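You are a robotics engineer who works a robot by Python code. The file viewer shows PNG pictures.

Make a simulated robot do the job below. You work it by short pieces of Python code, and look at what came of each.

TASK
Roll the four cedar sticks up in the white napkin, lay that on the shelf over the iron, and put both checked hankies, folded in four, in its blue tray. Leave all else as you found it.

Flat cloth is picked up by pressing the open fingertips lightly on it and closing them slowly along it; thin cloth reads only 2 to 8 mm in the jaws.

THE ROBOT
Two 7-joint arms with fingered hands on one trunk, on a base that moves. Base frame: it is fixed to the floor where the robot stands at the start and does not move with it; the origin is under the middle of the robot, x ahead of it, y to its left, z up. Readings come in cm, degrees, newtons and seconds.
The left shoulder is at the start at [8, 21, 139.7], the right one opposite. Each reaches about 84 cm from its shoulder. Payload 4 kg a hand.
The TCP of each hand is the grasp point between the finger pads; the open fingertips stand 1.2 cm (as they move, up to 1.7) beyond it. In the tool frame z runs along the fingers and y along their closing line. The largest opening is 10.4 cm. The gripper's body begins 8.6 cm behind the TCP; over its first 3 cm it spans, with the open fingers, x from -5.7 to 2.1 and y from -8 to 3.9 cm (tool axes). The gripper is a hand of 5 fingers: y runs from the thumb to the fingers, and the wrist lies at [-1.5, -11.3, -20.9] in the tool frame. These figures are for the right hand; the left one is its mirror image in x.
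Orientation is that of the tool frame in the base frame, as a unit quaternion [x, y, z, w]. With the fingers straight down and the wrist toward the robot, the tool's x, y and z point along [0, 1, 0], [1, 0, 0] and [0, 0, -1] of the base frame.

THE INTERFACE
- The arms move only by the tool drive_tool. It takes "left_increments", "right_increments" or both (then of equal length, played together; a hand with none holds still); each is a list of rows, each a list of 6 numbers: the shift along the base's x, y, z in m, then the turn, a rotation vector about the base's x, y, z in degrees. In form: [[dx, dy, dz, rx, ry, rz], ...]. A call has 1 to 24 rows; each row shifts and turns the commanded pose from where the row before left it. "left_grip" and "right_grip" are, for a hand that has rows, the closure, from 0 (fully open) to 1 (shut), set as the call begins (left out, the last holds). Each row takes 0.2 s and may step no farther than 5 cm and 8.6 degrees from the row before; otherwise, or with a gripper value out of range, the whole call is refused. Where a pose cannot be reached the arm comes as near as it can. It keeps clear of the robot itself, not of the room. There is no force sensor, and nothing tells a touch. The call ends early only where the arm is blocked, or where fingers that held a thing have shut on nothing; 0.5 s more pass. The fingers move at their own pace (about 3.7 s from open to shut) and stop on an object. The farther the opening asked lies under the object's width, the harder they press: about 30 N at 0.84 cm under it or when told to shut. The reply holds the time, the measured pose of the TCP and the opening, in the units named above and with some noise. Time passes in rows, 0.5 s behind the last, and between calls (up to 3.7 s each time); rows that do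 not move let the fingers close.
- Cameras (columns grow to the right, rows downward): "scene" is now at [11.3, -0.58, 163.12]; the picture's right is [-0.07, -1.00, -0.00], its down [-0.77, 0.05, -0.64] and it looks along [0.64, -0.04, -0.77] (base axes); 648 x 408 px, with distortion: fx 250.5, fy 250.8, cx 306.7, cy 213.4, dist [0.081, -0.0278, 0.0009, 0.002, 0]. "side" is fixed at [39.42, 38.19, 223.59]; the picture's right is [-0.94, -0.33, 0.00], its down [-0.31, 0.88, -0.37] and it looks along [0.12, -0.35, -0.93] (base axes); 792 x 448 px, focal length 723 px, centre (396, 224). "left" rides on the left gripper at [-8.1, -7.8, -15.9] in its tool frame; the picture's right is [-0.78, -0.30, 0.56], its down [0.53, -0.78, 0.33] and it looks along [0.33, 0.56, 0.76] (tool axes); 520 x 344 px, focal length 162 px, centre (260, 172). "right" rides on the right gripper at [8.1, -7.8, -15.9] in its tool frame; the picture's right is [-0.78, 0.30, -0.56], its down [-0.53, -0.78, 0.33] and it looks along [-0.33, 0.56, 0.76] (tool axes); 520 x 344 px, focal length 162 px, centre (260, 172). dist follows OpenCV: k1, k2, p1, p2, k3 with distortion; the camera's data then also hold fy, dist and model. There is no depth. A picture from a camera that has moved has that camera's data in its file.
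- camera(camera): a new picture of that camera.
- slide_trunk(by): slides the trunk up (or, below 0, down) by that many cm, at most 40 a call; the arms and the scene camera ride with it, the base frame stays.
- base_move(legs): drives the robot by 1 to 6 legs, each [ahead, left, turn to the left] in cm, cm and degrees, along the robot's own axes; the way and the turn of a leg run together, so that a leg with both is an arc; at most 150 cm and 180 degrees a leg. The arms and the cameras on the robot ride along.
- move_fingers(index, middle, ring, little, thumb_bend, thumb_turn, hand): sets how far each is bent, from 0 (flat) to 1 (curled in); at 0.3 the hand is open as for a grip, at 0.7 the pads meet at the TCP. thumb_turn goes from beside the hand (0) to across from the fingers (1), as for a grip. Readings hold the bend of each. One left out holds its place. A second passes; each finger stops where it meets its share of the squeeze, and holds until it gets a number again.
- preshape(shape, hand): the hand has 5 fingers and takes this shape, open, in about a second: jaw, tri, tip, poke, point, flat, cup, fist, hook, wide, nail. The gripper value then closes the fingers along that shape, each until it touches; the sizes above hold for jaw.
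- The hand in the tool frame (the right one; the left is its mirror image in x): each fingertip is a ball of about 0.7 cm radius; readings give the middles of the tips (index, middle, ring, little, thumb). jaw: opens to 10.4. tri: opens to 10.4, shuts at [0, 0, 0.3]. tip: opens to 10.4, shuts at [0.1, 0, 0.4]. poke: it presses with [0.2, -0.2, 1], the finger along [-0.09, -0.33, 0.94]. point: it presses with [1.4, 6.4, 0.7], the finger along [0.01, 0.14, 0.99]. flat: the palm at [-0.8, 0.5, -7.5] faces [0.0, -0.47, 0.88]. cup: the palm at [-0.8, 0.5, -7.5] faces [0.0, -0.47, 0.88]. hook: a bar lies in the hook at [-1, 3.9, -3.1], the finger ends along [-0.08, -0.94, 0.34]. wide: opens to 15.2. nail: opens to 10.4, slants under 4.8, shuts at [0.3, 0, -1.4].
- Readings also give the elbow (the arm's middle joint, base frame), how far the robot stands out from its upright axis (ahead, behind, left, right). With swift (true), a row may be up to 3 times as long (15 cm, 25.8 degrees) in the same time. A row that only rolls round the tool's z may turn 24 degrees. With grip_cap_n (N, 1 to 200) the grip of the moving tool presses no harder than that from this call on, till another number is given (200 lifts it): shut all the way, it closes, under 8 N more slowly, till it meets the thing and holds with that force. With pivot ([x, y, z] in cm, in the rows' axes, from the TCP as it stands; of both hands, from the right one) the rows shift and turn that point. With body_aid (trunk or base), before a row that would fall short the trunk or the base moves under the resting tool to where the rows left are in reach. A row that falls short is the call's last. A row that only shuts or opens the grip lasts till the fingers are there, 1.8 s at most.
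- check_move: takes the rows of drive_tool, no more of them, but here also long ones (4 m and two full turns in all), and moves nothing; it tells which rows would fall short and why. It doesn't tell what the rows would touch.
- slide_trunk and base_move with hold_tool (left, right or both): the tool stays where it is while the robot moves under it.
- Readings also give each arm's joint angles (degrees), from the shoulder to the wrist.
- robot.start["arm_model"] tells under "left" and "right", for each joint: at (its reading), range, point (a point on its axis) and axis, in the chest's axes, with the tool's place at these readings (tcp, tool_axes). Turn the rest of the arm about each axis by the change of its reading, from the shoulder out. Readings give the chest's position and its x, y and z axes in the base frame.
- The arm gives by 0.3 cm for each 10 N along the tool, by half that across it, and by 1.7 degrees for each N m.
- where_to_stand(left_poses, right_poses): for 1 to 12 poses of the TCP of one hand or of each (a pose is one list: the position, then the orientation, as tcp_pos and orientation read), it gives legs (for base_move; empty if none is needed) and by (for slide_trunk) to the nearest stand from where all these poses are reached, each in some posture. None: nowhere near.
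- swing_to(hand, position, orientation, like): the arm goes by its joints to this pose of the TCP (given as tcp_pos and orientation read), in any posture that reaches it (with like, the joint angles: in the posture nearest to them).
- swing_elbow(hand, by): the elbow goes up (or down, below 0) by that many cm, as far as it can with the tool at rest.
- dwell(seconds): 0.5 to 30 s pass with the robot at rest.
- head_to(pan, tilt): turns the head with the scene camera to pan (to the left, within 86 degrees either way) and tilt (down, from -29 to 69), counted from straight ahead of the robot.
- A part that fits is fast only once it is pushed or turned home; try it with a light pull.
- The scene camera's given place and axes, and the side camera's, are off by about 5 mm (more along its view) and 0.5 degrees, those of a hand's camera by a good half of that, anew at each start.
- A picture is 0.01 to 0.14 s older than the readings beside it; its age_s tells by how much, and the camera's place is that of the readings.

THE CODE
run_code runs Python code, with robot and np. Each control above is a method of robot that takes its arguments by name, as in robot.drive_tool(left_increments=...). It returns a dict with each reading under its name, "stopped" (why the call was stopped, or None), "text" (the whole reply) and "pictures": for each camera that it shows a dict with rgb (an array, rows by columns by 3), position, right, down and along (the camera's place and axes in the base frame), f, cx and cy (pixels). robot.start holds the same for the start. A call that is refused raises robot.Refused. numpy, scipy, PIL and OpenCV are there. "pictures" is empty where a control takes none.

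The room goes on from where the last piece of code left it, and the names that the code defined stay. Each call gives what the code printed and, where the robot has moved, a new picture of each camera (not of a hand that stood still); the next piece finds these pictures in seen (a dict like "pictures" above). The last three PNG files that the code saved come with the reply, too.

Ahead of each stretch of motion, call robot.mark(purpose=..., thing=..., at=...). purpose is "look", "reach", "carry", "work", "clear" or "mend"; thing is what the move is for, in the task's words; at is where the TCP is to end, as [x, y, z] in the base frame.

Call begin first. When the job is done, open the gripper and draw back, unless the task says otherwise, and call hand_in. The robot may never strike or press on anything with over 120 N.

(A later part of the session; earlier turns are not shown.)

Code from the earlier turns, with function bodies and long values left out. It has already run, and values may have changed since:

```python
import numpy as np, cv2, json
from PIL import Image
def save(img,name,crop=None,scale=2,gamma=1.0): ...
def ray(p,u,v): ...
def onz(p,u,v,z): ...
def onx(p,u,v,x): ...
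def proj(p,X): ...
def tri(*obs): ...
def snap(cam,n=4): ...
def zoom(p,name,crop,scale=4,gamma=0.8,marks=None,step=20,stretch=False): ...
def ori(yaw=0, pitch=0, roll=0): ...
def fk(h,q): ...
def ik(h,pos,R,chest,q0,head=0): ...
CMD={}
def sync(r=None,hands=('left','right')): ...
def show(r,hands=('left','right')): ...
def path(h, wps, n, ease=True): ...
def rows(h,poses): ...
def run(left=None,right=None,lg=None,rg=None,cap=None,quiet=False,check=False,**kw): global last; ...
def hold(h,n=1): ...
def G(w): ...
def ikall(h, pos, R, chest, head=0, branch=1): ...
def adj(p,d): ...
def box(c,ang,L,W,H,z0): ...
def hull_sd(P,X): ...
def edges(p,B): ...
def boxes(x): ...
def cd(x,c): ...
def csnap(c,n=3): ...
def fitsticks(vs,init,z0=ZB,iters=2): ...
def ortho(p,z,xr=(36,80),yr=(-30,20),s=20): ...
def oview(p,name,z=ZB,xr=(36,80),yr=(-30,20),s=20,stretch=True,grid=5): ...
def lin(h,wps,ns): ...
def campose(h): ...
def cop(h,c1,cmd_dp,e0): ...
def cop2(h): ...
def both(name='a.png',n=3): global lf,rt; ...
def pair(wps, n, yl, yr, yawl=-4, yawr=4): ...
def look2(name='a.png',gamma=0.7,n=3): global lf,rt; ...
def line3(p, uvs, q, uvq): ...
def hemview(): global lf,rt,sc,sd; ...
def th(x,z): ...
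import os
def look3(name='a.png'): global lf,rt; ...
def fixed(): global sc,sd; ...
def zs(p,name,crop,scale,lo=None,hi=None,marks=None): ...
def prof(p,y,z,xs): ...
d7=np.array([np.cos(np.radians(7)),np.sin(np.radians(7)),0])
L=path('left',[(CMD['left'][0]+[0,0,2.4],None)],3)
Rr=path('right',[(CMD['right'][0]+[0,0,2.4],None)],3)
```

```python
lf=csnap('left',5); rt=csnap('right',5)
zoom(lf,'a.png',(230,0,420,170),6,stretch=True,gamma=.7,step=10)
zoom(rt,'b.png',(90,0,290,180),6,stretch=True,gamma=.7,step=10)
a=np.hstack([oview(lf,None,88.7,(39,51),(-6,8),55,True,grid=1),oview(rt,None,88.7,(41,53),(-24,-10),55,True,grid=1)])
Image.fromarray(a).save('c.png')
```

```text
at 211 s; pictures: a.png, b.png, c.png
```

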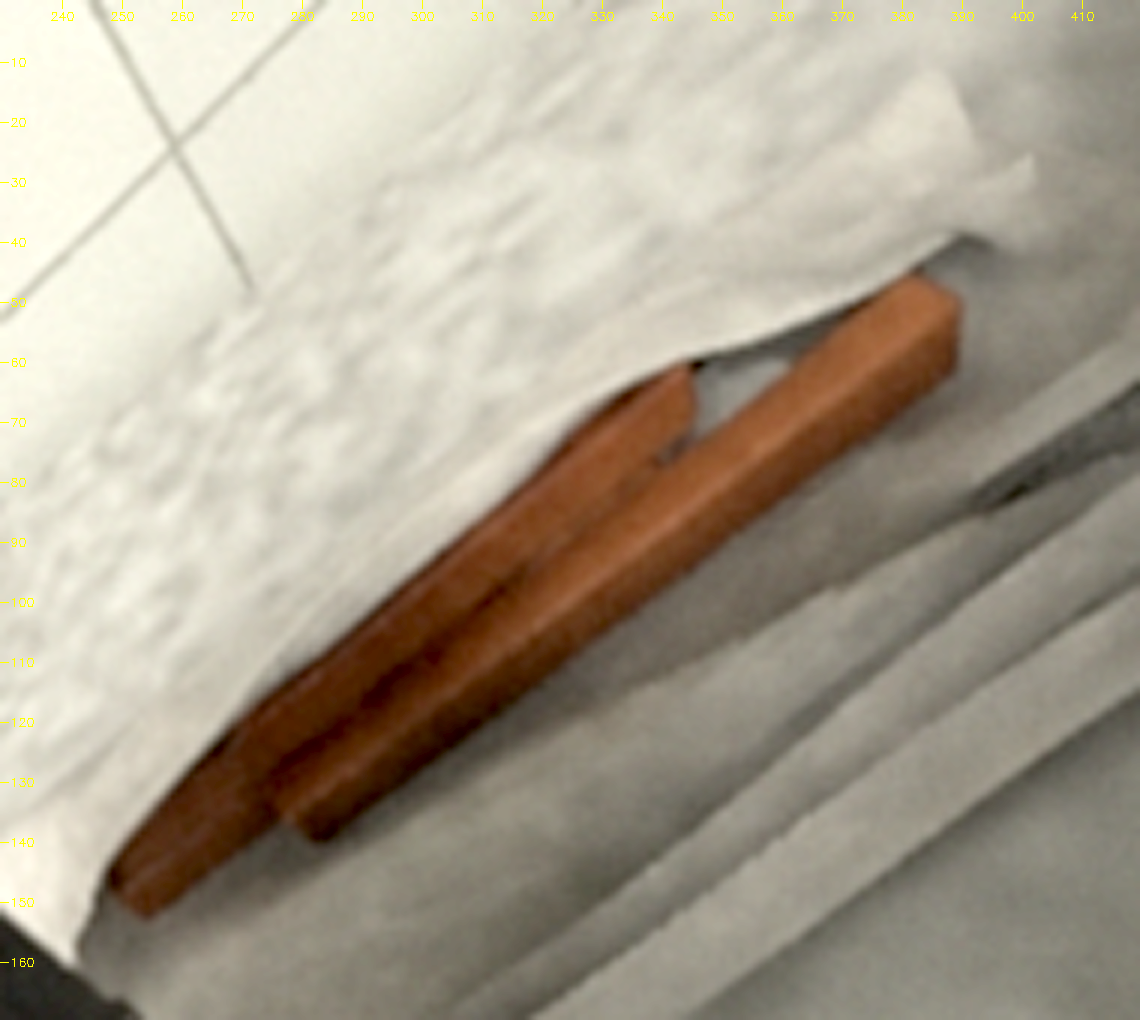

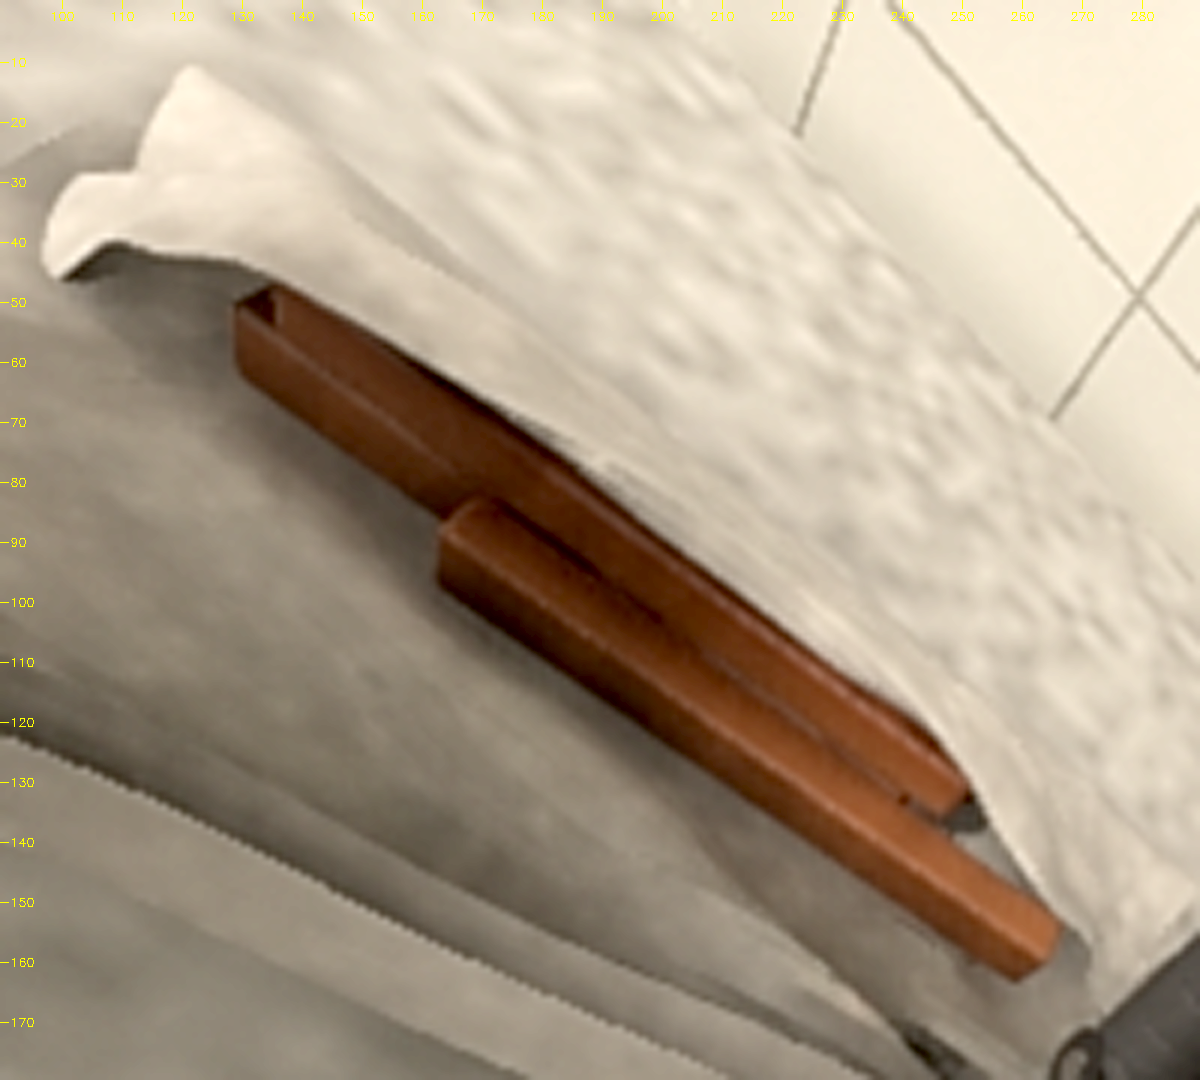

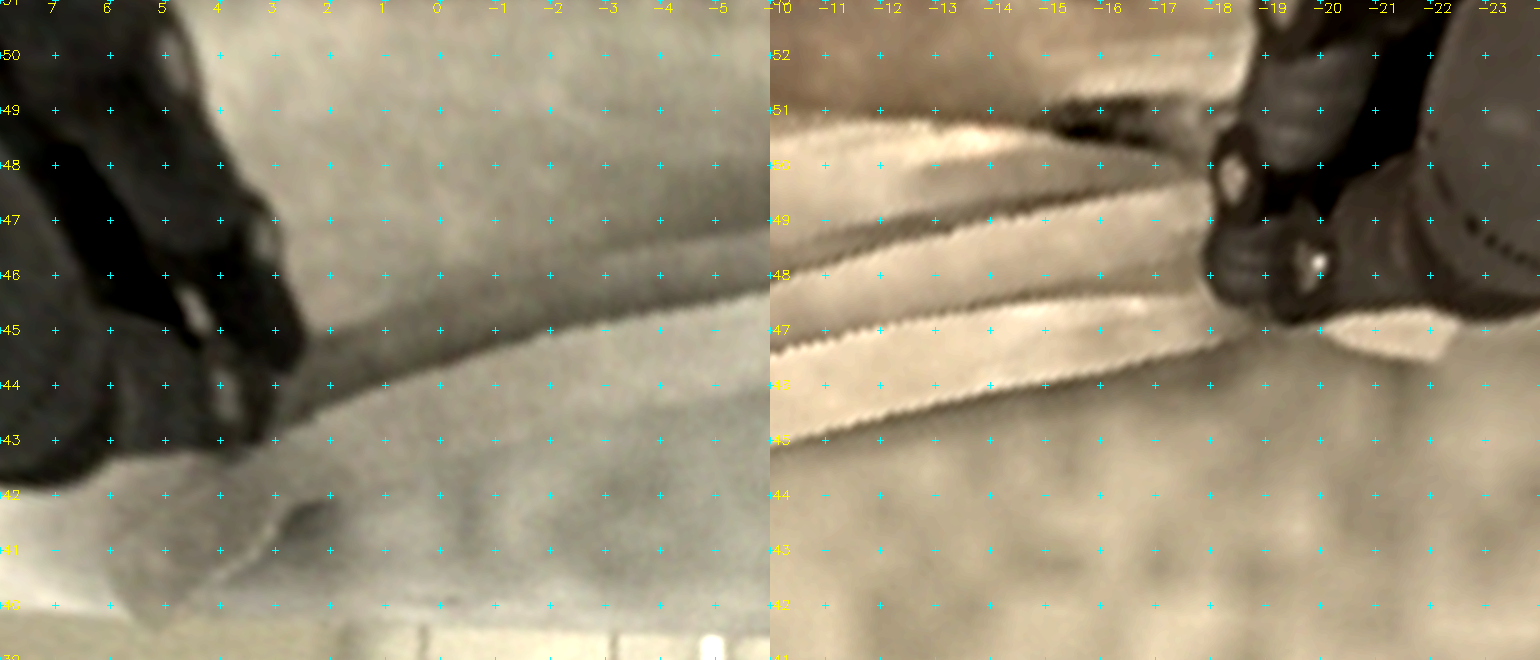

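```python
sc=csnap('scene',8)
for nm,(a,b) in {'A near bottom left':((283,140),(163,96)),'A near bottom right':((389,60),(259,163)),'B near bottom left':((254,152.5),(129,62)),'C near top right':((344,61),(250,130))}.items():
    print(nm,tri([(lf,a),(rt,b)]) if False else '',np.round(onz(lf,*a,88.2 if 'C' not in nm else 90.6),1),np.round(onz(rt,*b,88.2 if 'C' not in nm else 90.6),1))
M=[(46.3,-16,88.3),(46.3,-16,90.0),(46.9,-18.5,88.3),(46.9,-18.5,90.3)]
zoom(lf,'_1.png',(400,30,520,130),7,stretch=True,gamma=.7,marks=M)
M2=[(41.9,2.5,88.3),(43.2,2.7,88.3),(43.2,2.7,90.3),(42.7,0,88.3)]
zoom(rt,'_2.png',(0,50,120,150),7,stretch=True,gamma=.7,marks=M2)
Image.fromarray(np.hstack([np.array(Image.open('_1.png')),np.array(Image.open('_2.png'))])).save('a.png'); os.remove('_1.png'); os.remove('_2.png')
zoom(sc,'b.png',(310,235,365,280),18,stretch=True,gamma=.7,marks=M,step=10)
zoom(lf,'c.png',(230,160,330,250),9,stretch=True,gamma=.7,marks=M2,step=10)
```

```text
A near bottom left  [52.5 -1.4 88.2] [52.7 -1.5 88.2]
A near bottom right  [ 54.5 -16.8  88.2] [ 54.6 -17.   88.2]
B near bottom left  [53.5  3.9 88.2] [53.3  3.6 88.2]
C near top right  [ 56.2 -12.7  90.6] [ 56.2 -12.6  90.6]
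at 211 s; pictures: a.png, b.png, c.png
```

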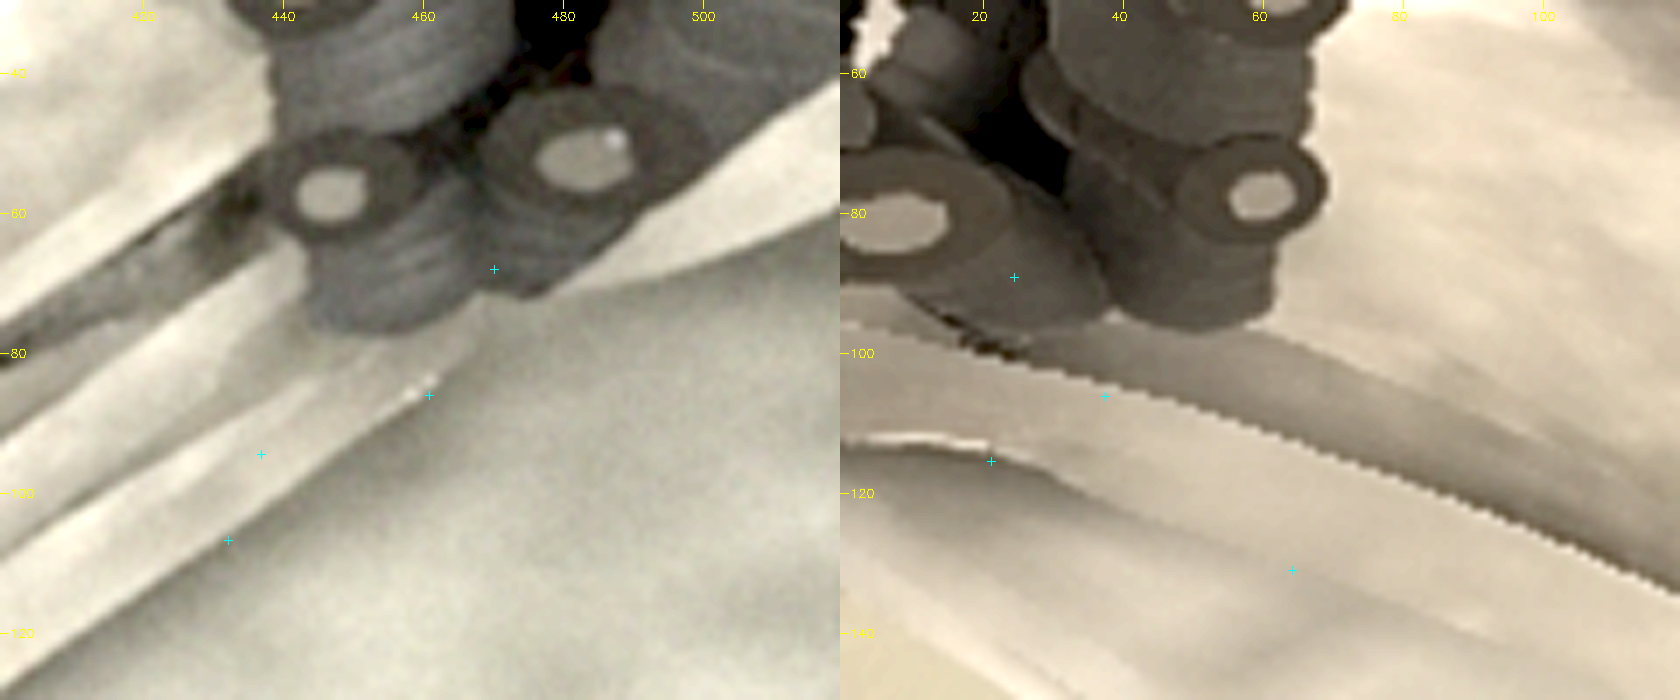

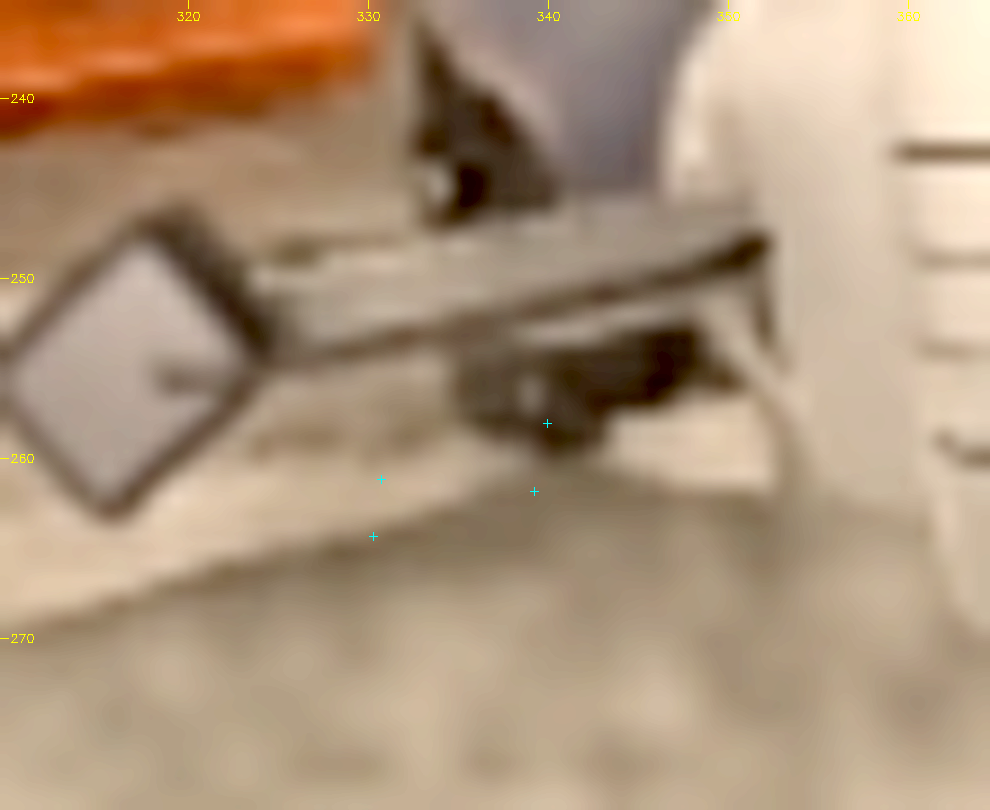

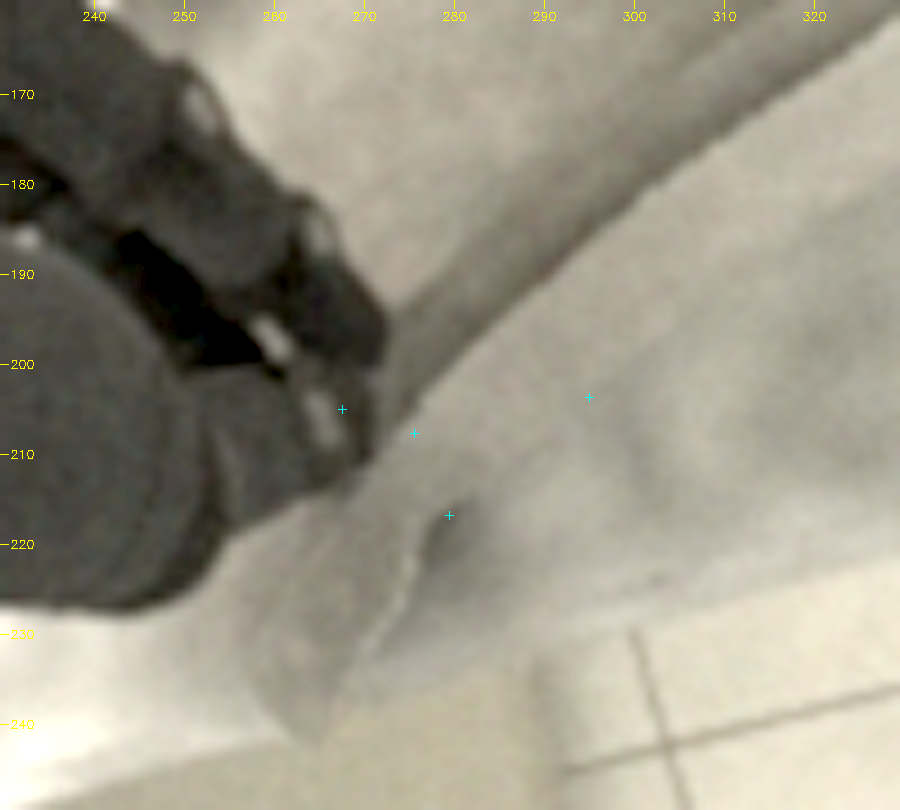

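```python
robot.mark(purpose='mend',thing='white napkin (pinch the near left corner again)',at=[43.45,2.6,88.9])
L=path('left',[((43.45,2.6,91.0),ori(4,0)),((43.45,2.6,89.5),None),((43.45,2.6,88.85),None)],[6,2,2])
Rr=path('right',[(CMD['right'][0]+[0.4,0,2.0],None)],5); Rr+= [Rr[-1]]*5
r=run(left=L,right=Rr,lg=G(3.1))
look2('a.png'); both('b.png')
sc=csnap('scene',3); zoom(sc,'c.png',(220,200,380,300),8,stretch=True)
```

```text
t 214.0 stopped None
left [43.39, 2.54, 89.18] err [-0.06 -0.06  0.33] [ 0.2 -0.1  0.1] w 3.13 bend [0.59, 0.58, 0.58, 0.58, 0.59, 1.0]
   tips [[-0.6, 2.27, 0.32], [1.08, 2.27, 0.36], [2.77, 2.3, 0.03], [4.19, 2.51, -1.26], [0.03, -2.3, 0.31]] q [60.0, 23.5, -102.5, 116.7, -6.0, -87.4, 51.7] elb [15.49, 25.6, 98.4]
right [47.69, -18.28, 93.33] err [-0.01 -0.03  0.06] [ 0.2  0.  -0.2] w 0.0 bend [0.7, 0.7, 0.71, 0.71, 0.7, 1.0]
   tips [[0.66, 0.2, 0.39], [-1.14, 0.4, 0.47], [-2.83, 0.29, 0.09], [-4.29, 0.53, -1.16], [-0.25, -0.06, 0.13]] q [40.6, 86.7, -115.7, 115.1, -145.1, 61.5, -91.1] elb [32.4, -49.0, 124.9]
at 215 s; pictures: scene, right, left, side, a.png, b.png, c.png
```

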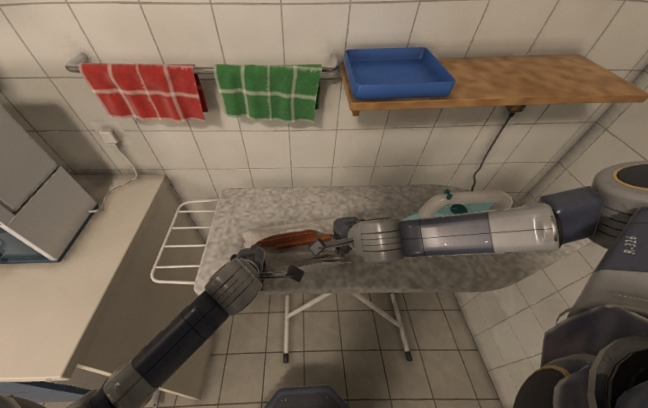

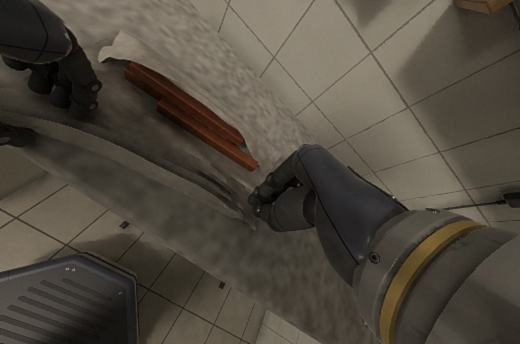

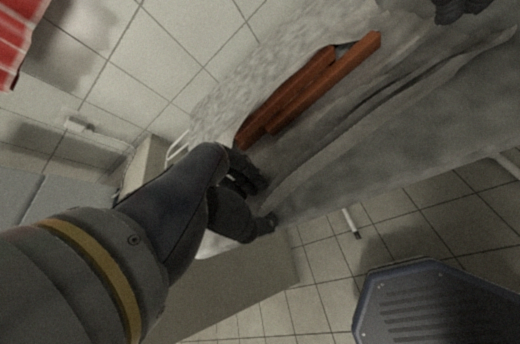

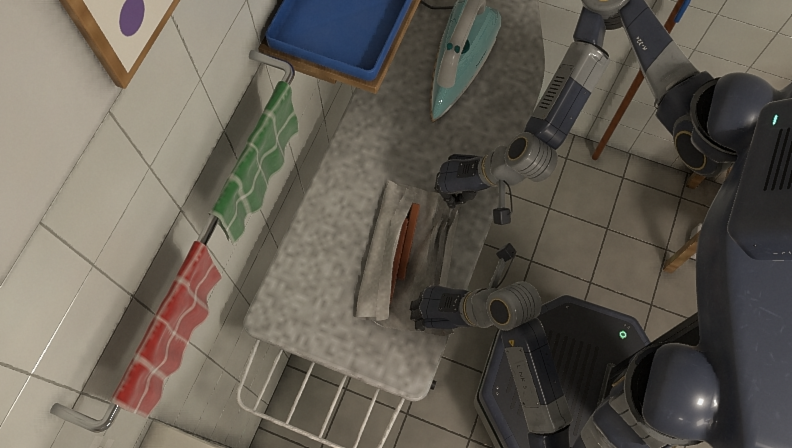

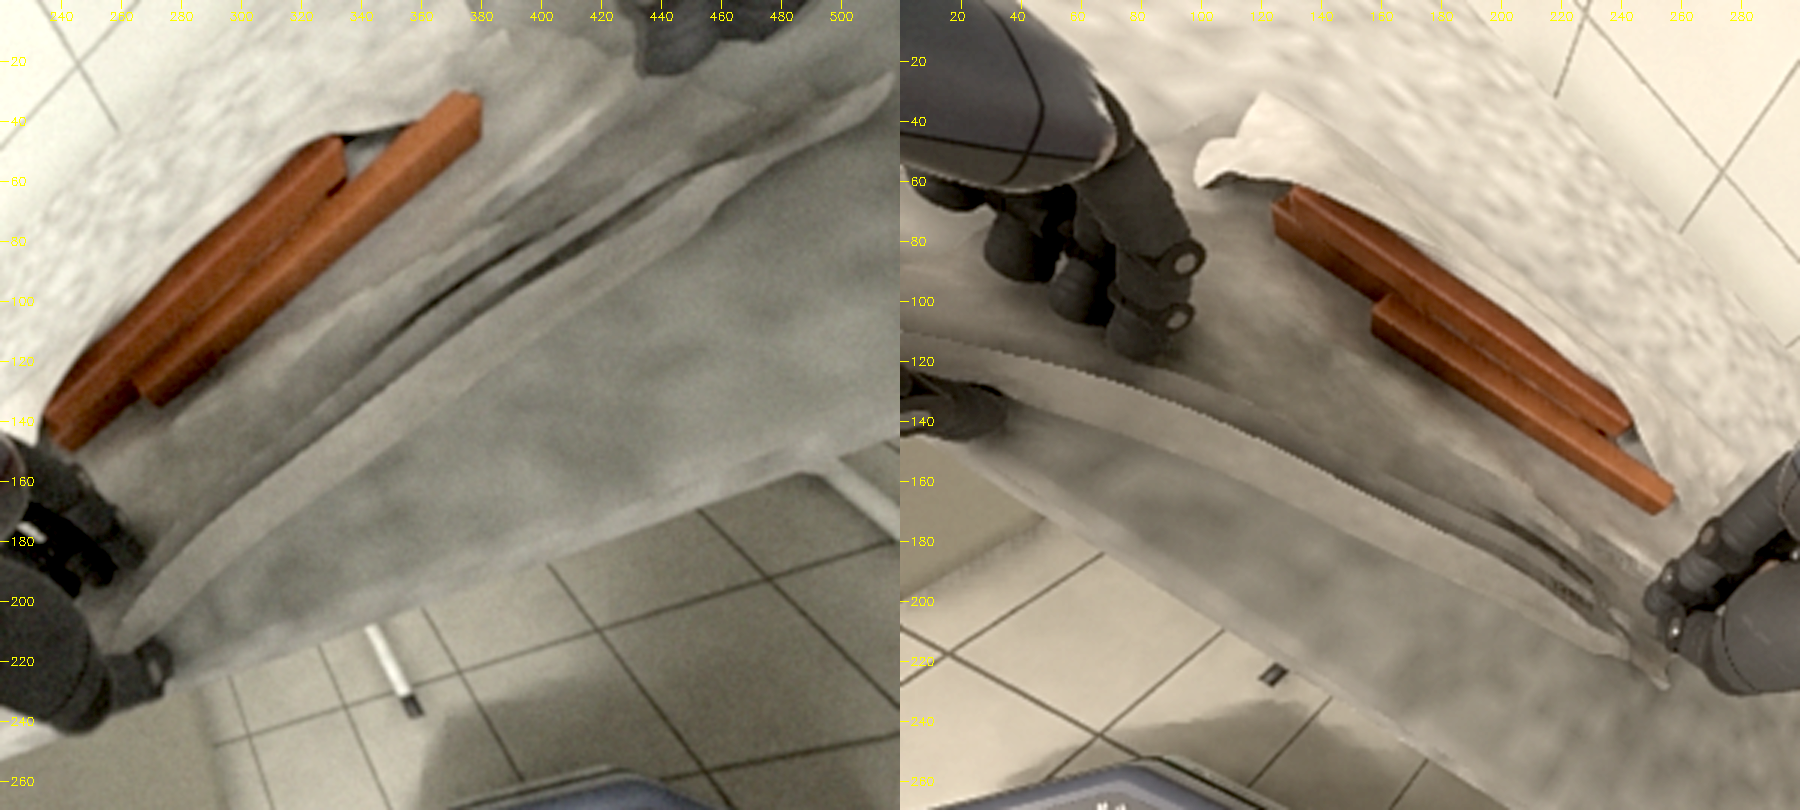

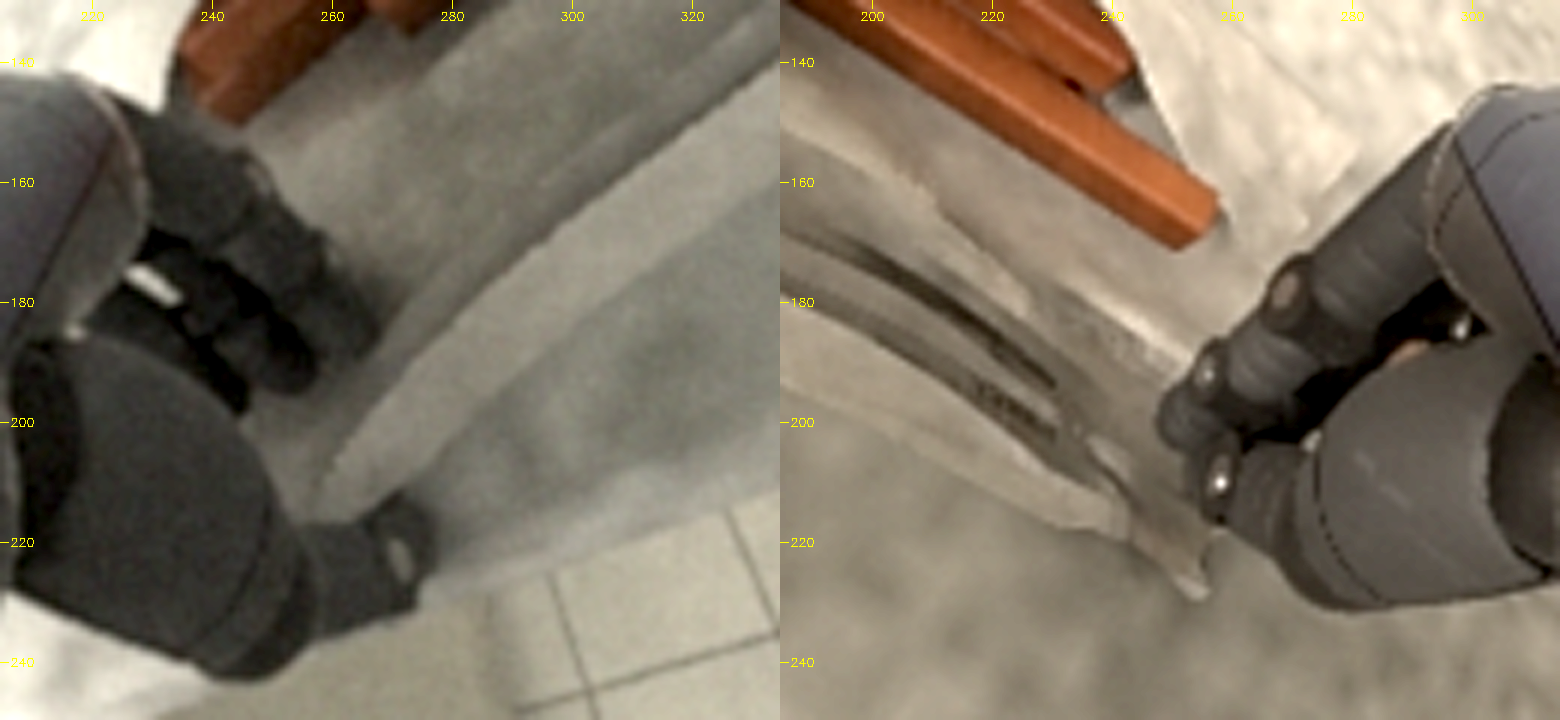

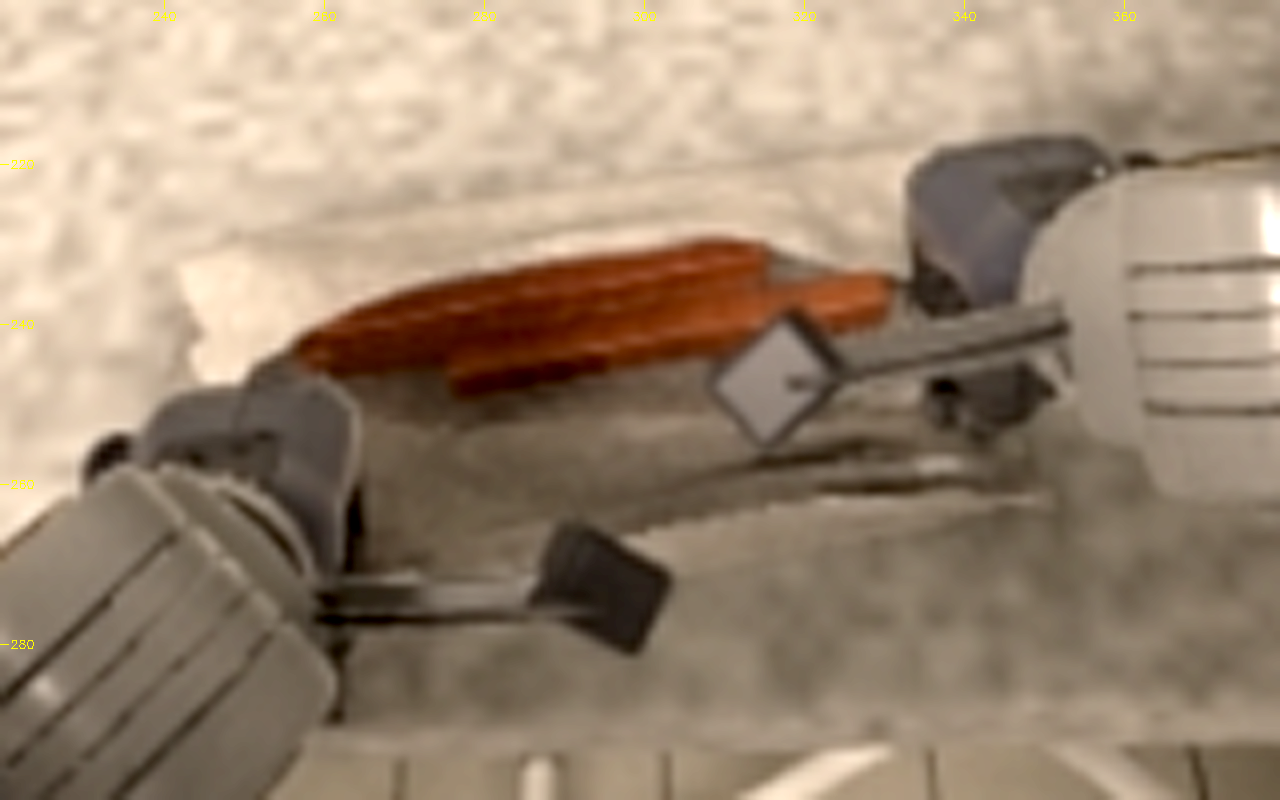

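```python
rt=csnap('right',5); sd=csnap('side',5)
a=np.hstack([oview(rt,None,88.6,(42,56),(-24,-10),55,True,grid=1),oview(lf,None,88.6,(42,56),(-24,-10),55,True,grid=1)])
Image.fromarray(a).save('c.png')
```

```text
at 215 s; pictures: c.png
```

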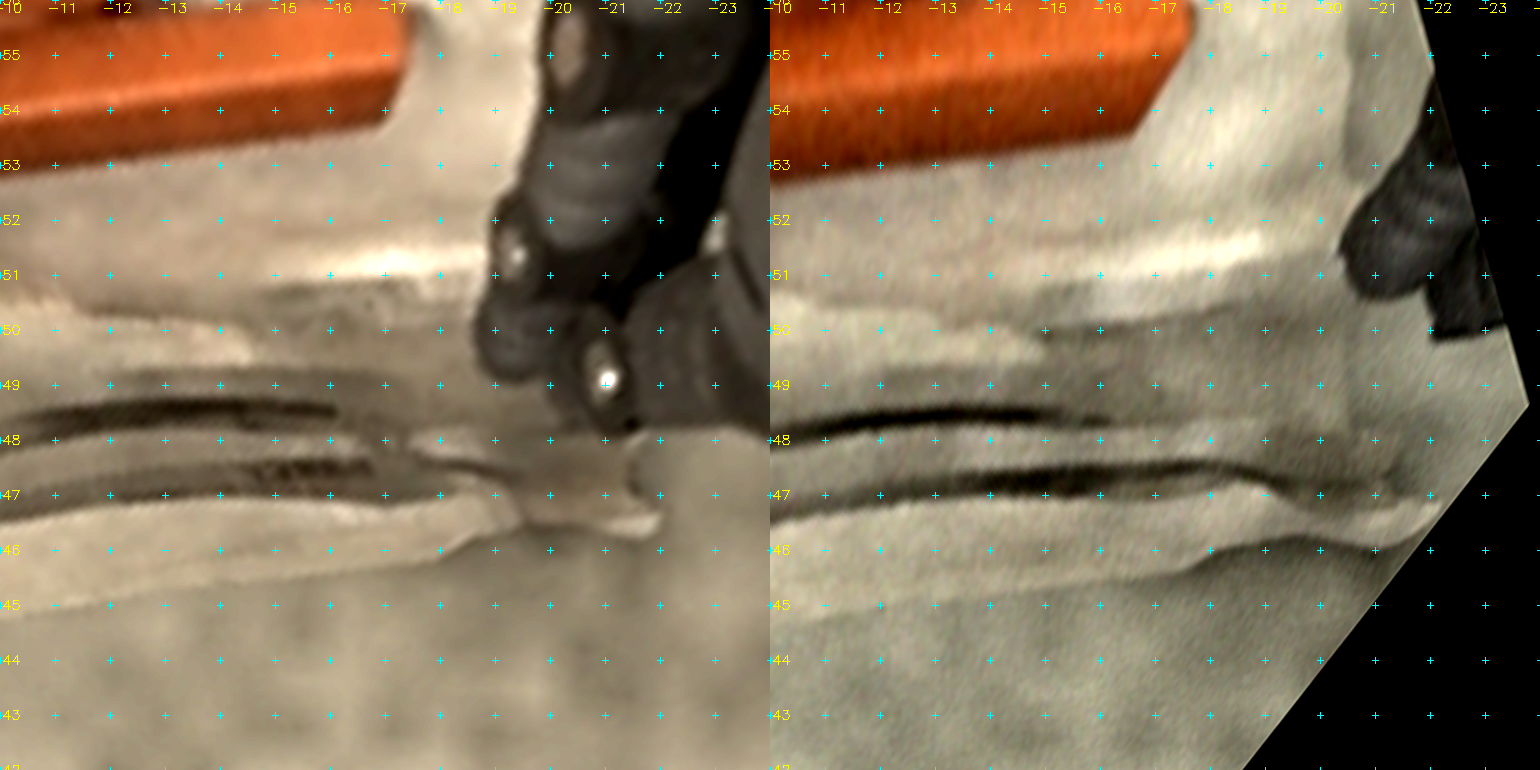

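```python
robot.mark(purpose='mend',thing='white napkin (pinch the near right corner again)',at=[47.5,-18.3,88.9])
Rr=path('right',[((47.5,-18.3,91.0),ori(4,-0.2)),((47.5,-18.3,89.5),None),((47.5,-18.3,88.85),None)],[6,2,2])
r=run(right=Rr,rg=G(3.05))
rt=csnap('right',3); zoom(rt,'a.png',(185,130,315,250),6,stretch=True)
if r['right_gripper_width']>2.8:
    robot.mark(purpose='work',thing='white napkin (pinch the near edge)',at=[49.3,-18.2,88.9])
    d4=np.array([np.cos(np.radians(4)),np.sin(np.radians(4)),0])
    L=lin('left',[(CMD['left'][0]+1.7*d4,None),(None,None)],[6,2]); Rr=lin('right',[(CMD['right'][0]+1.7*d4,None),(None,None)],[6,2])
    r=run(left=L,right=Rr,lg=1,rg=1,cap=20)
    both('b.png',n=2); look2('c.png',n=1)
```

```text
t 217.3 stopped None
right [47.49, -18.34, 89.16] err [-0.01 -0.04  0.31] [ 0.3 -0.3  0.1] w 2.89 bend [0.58, 0.58, 0.58, 0.59, 0.59, 1.0]
   tips [[0.65, 2.23, 0.37], [-1.13, 2.19, 0.38], [-2.83, 2.24, 0.03], [-4.35, 2.43, -1.2], [0.02, -2.32, 0.25]] q [39.3, 80.2, -120.7, 111.2, -153.1, 61.9, -86.1] elb [32.7, -48.3, 121.6]
t 219.7 stopped None
left [45.04, 2.63, 89.24] err [-0.11 -0.09  0.39] [ 0.2  0.  -0.3] w 0.0 bend [0.7, 0.71, 0.72, 0.72, 0.7, 1.0]
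   tips [[-0.5, 0.42, 0.42], [1.17, 0.11, 0.36], [2.82, -0.03, 0.16], [4.22, 0.09, -1.18], [0.09, -0.42, 0.42]] q [54.4, 24.1, -95.0, 114.0, -3.8, -86.6, 49.7] elb [16.6, 25.2, 98.3]
right [49.11, -18.11, 89.2] err [-0.09  0.07  0.35] [ 0.4 -0.1  0.2] w 0.0 bend [0.7, 0.71, 0.72, 0.71, 0.7, 1.0]
   tips [[0.62, 0.24, 0.35], [-1.17, 0.18, 0.35], [-2.79, -0.14, 0.02], [-4.33, 0.26, -1.2], [-0.09, -0.71, 0.43]] q [38.2, 80.7, -119.1, 108.0, -150.4, 60.0, -88.6] elb [33.1, -47.9, 121.8]
at 220 s; pictures: scene, right, left, side, a.png, b.png, c.png
```

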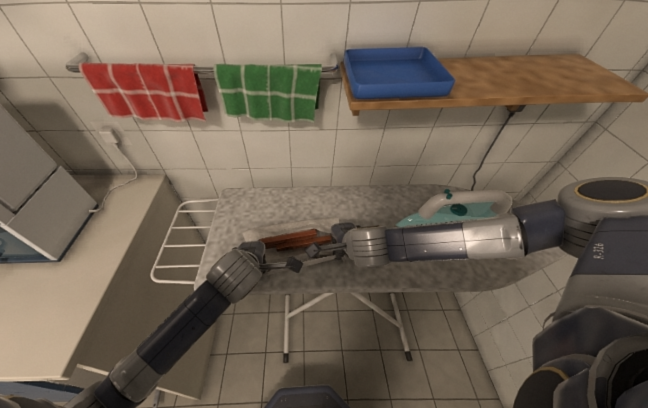

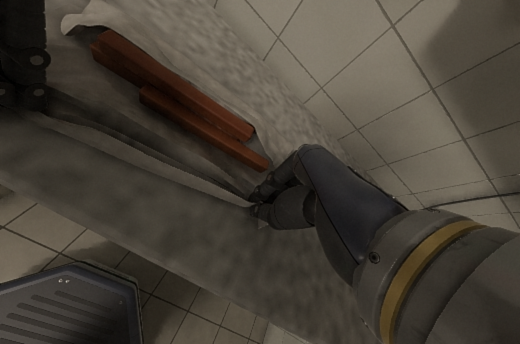

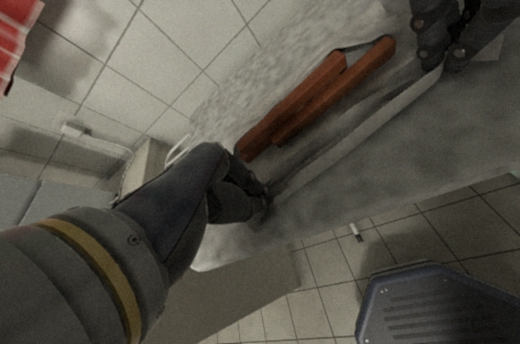

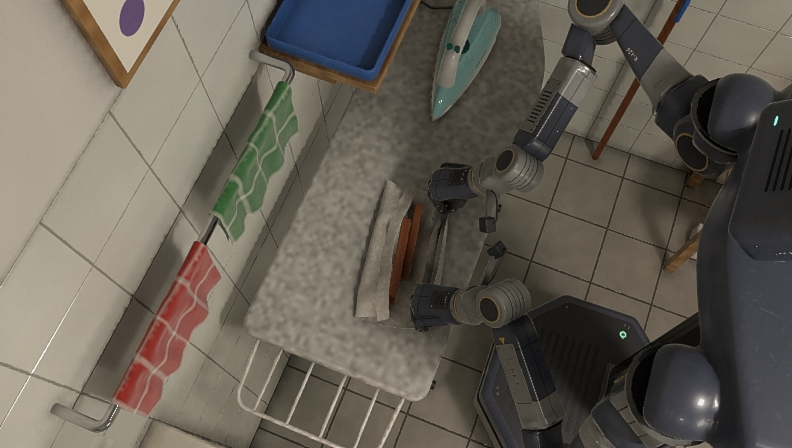

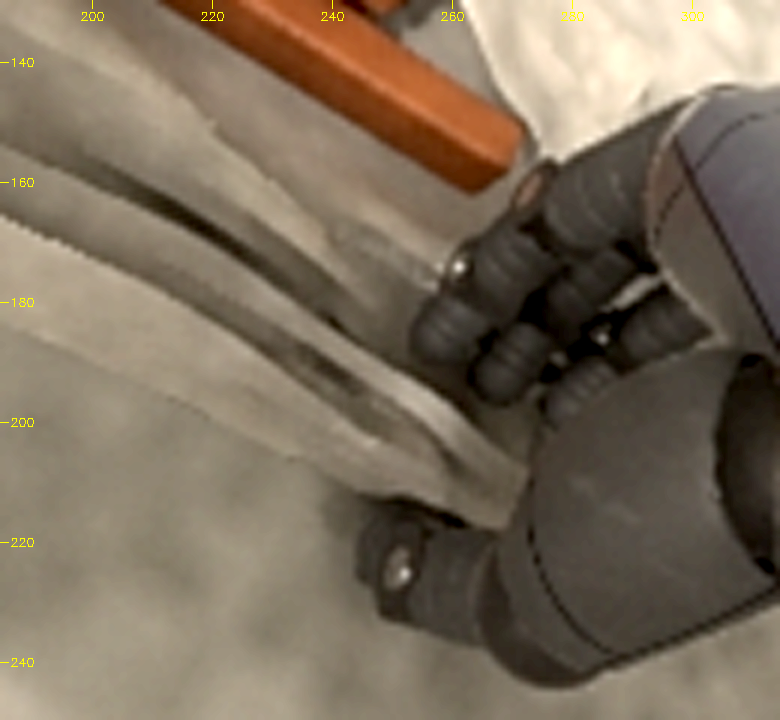

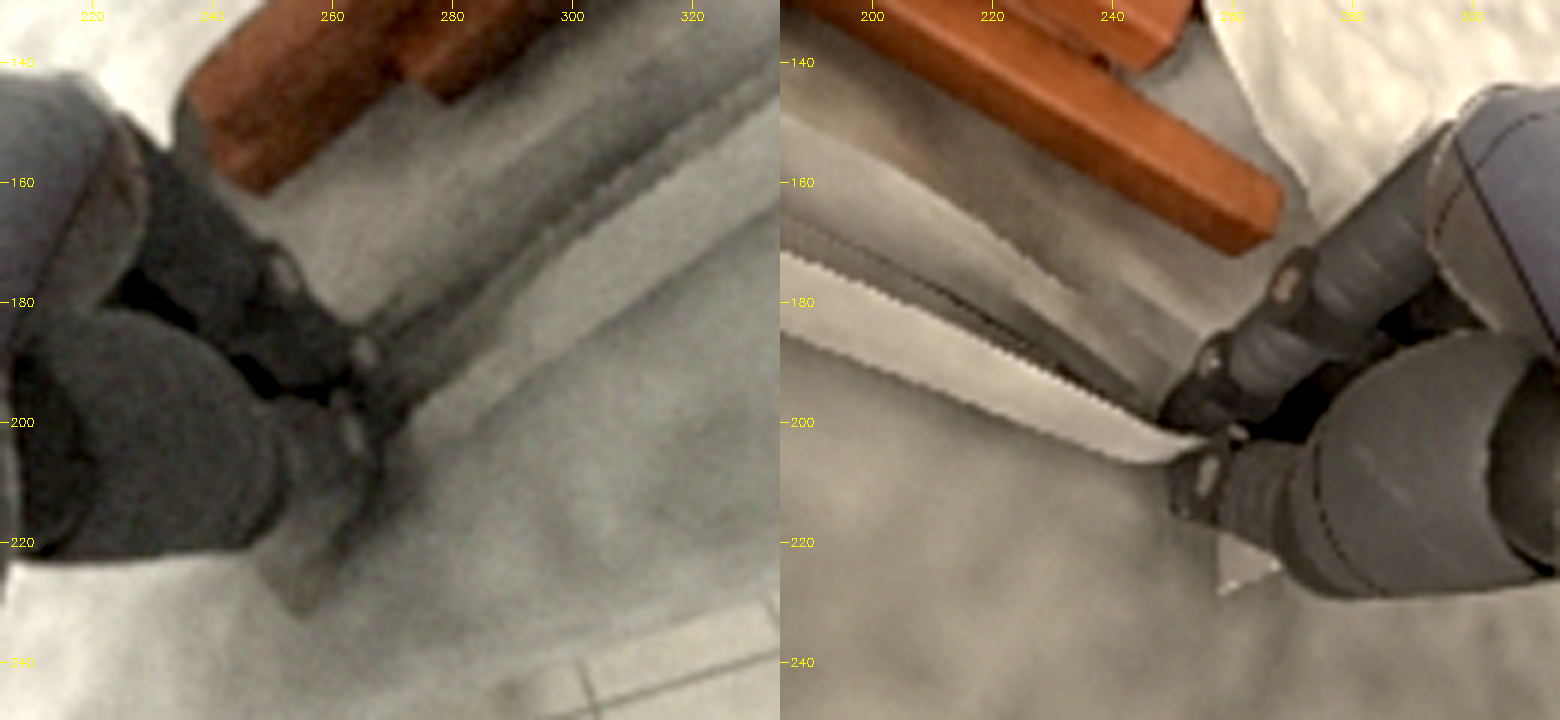

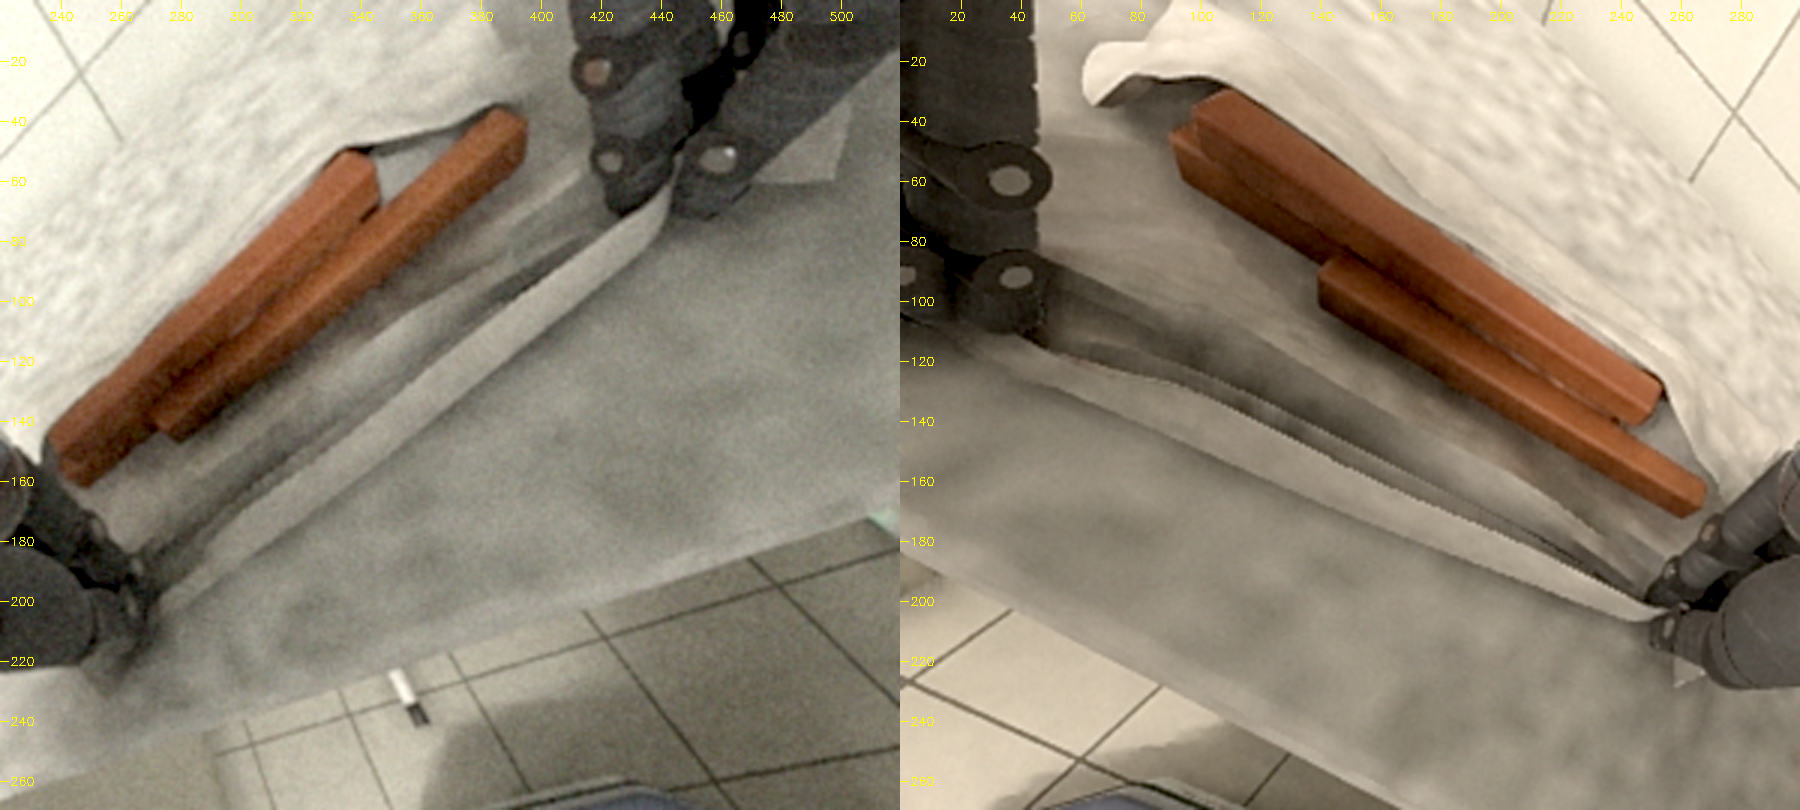

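```python
print('A',np.round(onz(lf,280,147,88.2),1),np.round(onz(rt,257,172,88.2),1),'B',np.round(onz(lf,248,162,88.2),1))
robot.mark(purpose='work',thing='white napkin (roll the near flap over the sticks)',at=[61,-16.5,90.5])
L=path('left',[(CMD['left'][0]+[0.6,0.1,4.0],None)],4); Rr=path('right',[(CMD['right'][0]+[0.2,0,4.0],None)],4)
r=run(left=L,right=Rr)
look2('a.png',n=1)
sd=csnap('side',1); oview(sd,'b.png',88.2,(34,76),(-30,20),18,True)
sc=csnap('scene',1); zoom(sc,'c.png',(220,200,380,300),8,stretch=True)
```

```text
A [51.2 -1.7 88.2] [ 53.2 -16.7  88.2] B [52.1  3.7 88.2]
t 221.3 stopped None
left [45.7, 2.73, 92.95] err [-0.05 -0.09  0.1 ] [ 0.2  0.1 -0.2] w 0.0 bend [0.7, 0.71, 0.71, 0.71, 0.7, 1.0]
   tips [[-0.61, 0.17, 0.47], [1.05, 0.19, 0.39], [2.83, 0.29, 0.11], [4.12, 0.59, -1.18], [0.12, -0.69, 0.44]] q [44.5, 27.8, -83.7, 117.1, 0.5, -94.1, 48.9] elb [19.5, 25.0, 99.0]
right [49.35, -18.22, 92.97] err [-0.05 -0.04  0.12] [ 0.3 -0.   0.1] w 0.0 bend [0.7, 0.71, 0.72, 0.71, 0.7, 1.0]
   tips [[0.59, 0.29, 0.39], [-1.17, 0.18, 0.35], [-2.79, -0.14, 0.02], [-4.33, 0.26, -1.2], [-0.27, -0.74, 0.41]] q [38.8, 86.4, -114.8, 111.7, -143.5, 62.0, -90.5] elb [33.0, -48.3, 124.6]
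at 225 s; pictures: scene, right, left, side, a.png, b.png, c.png
```

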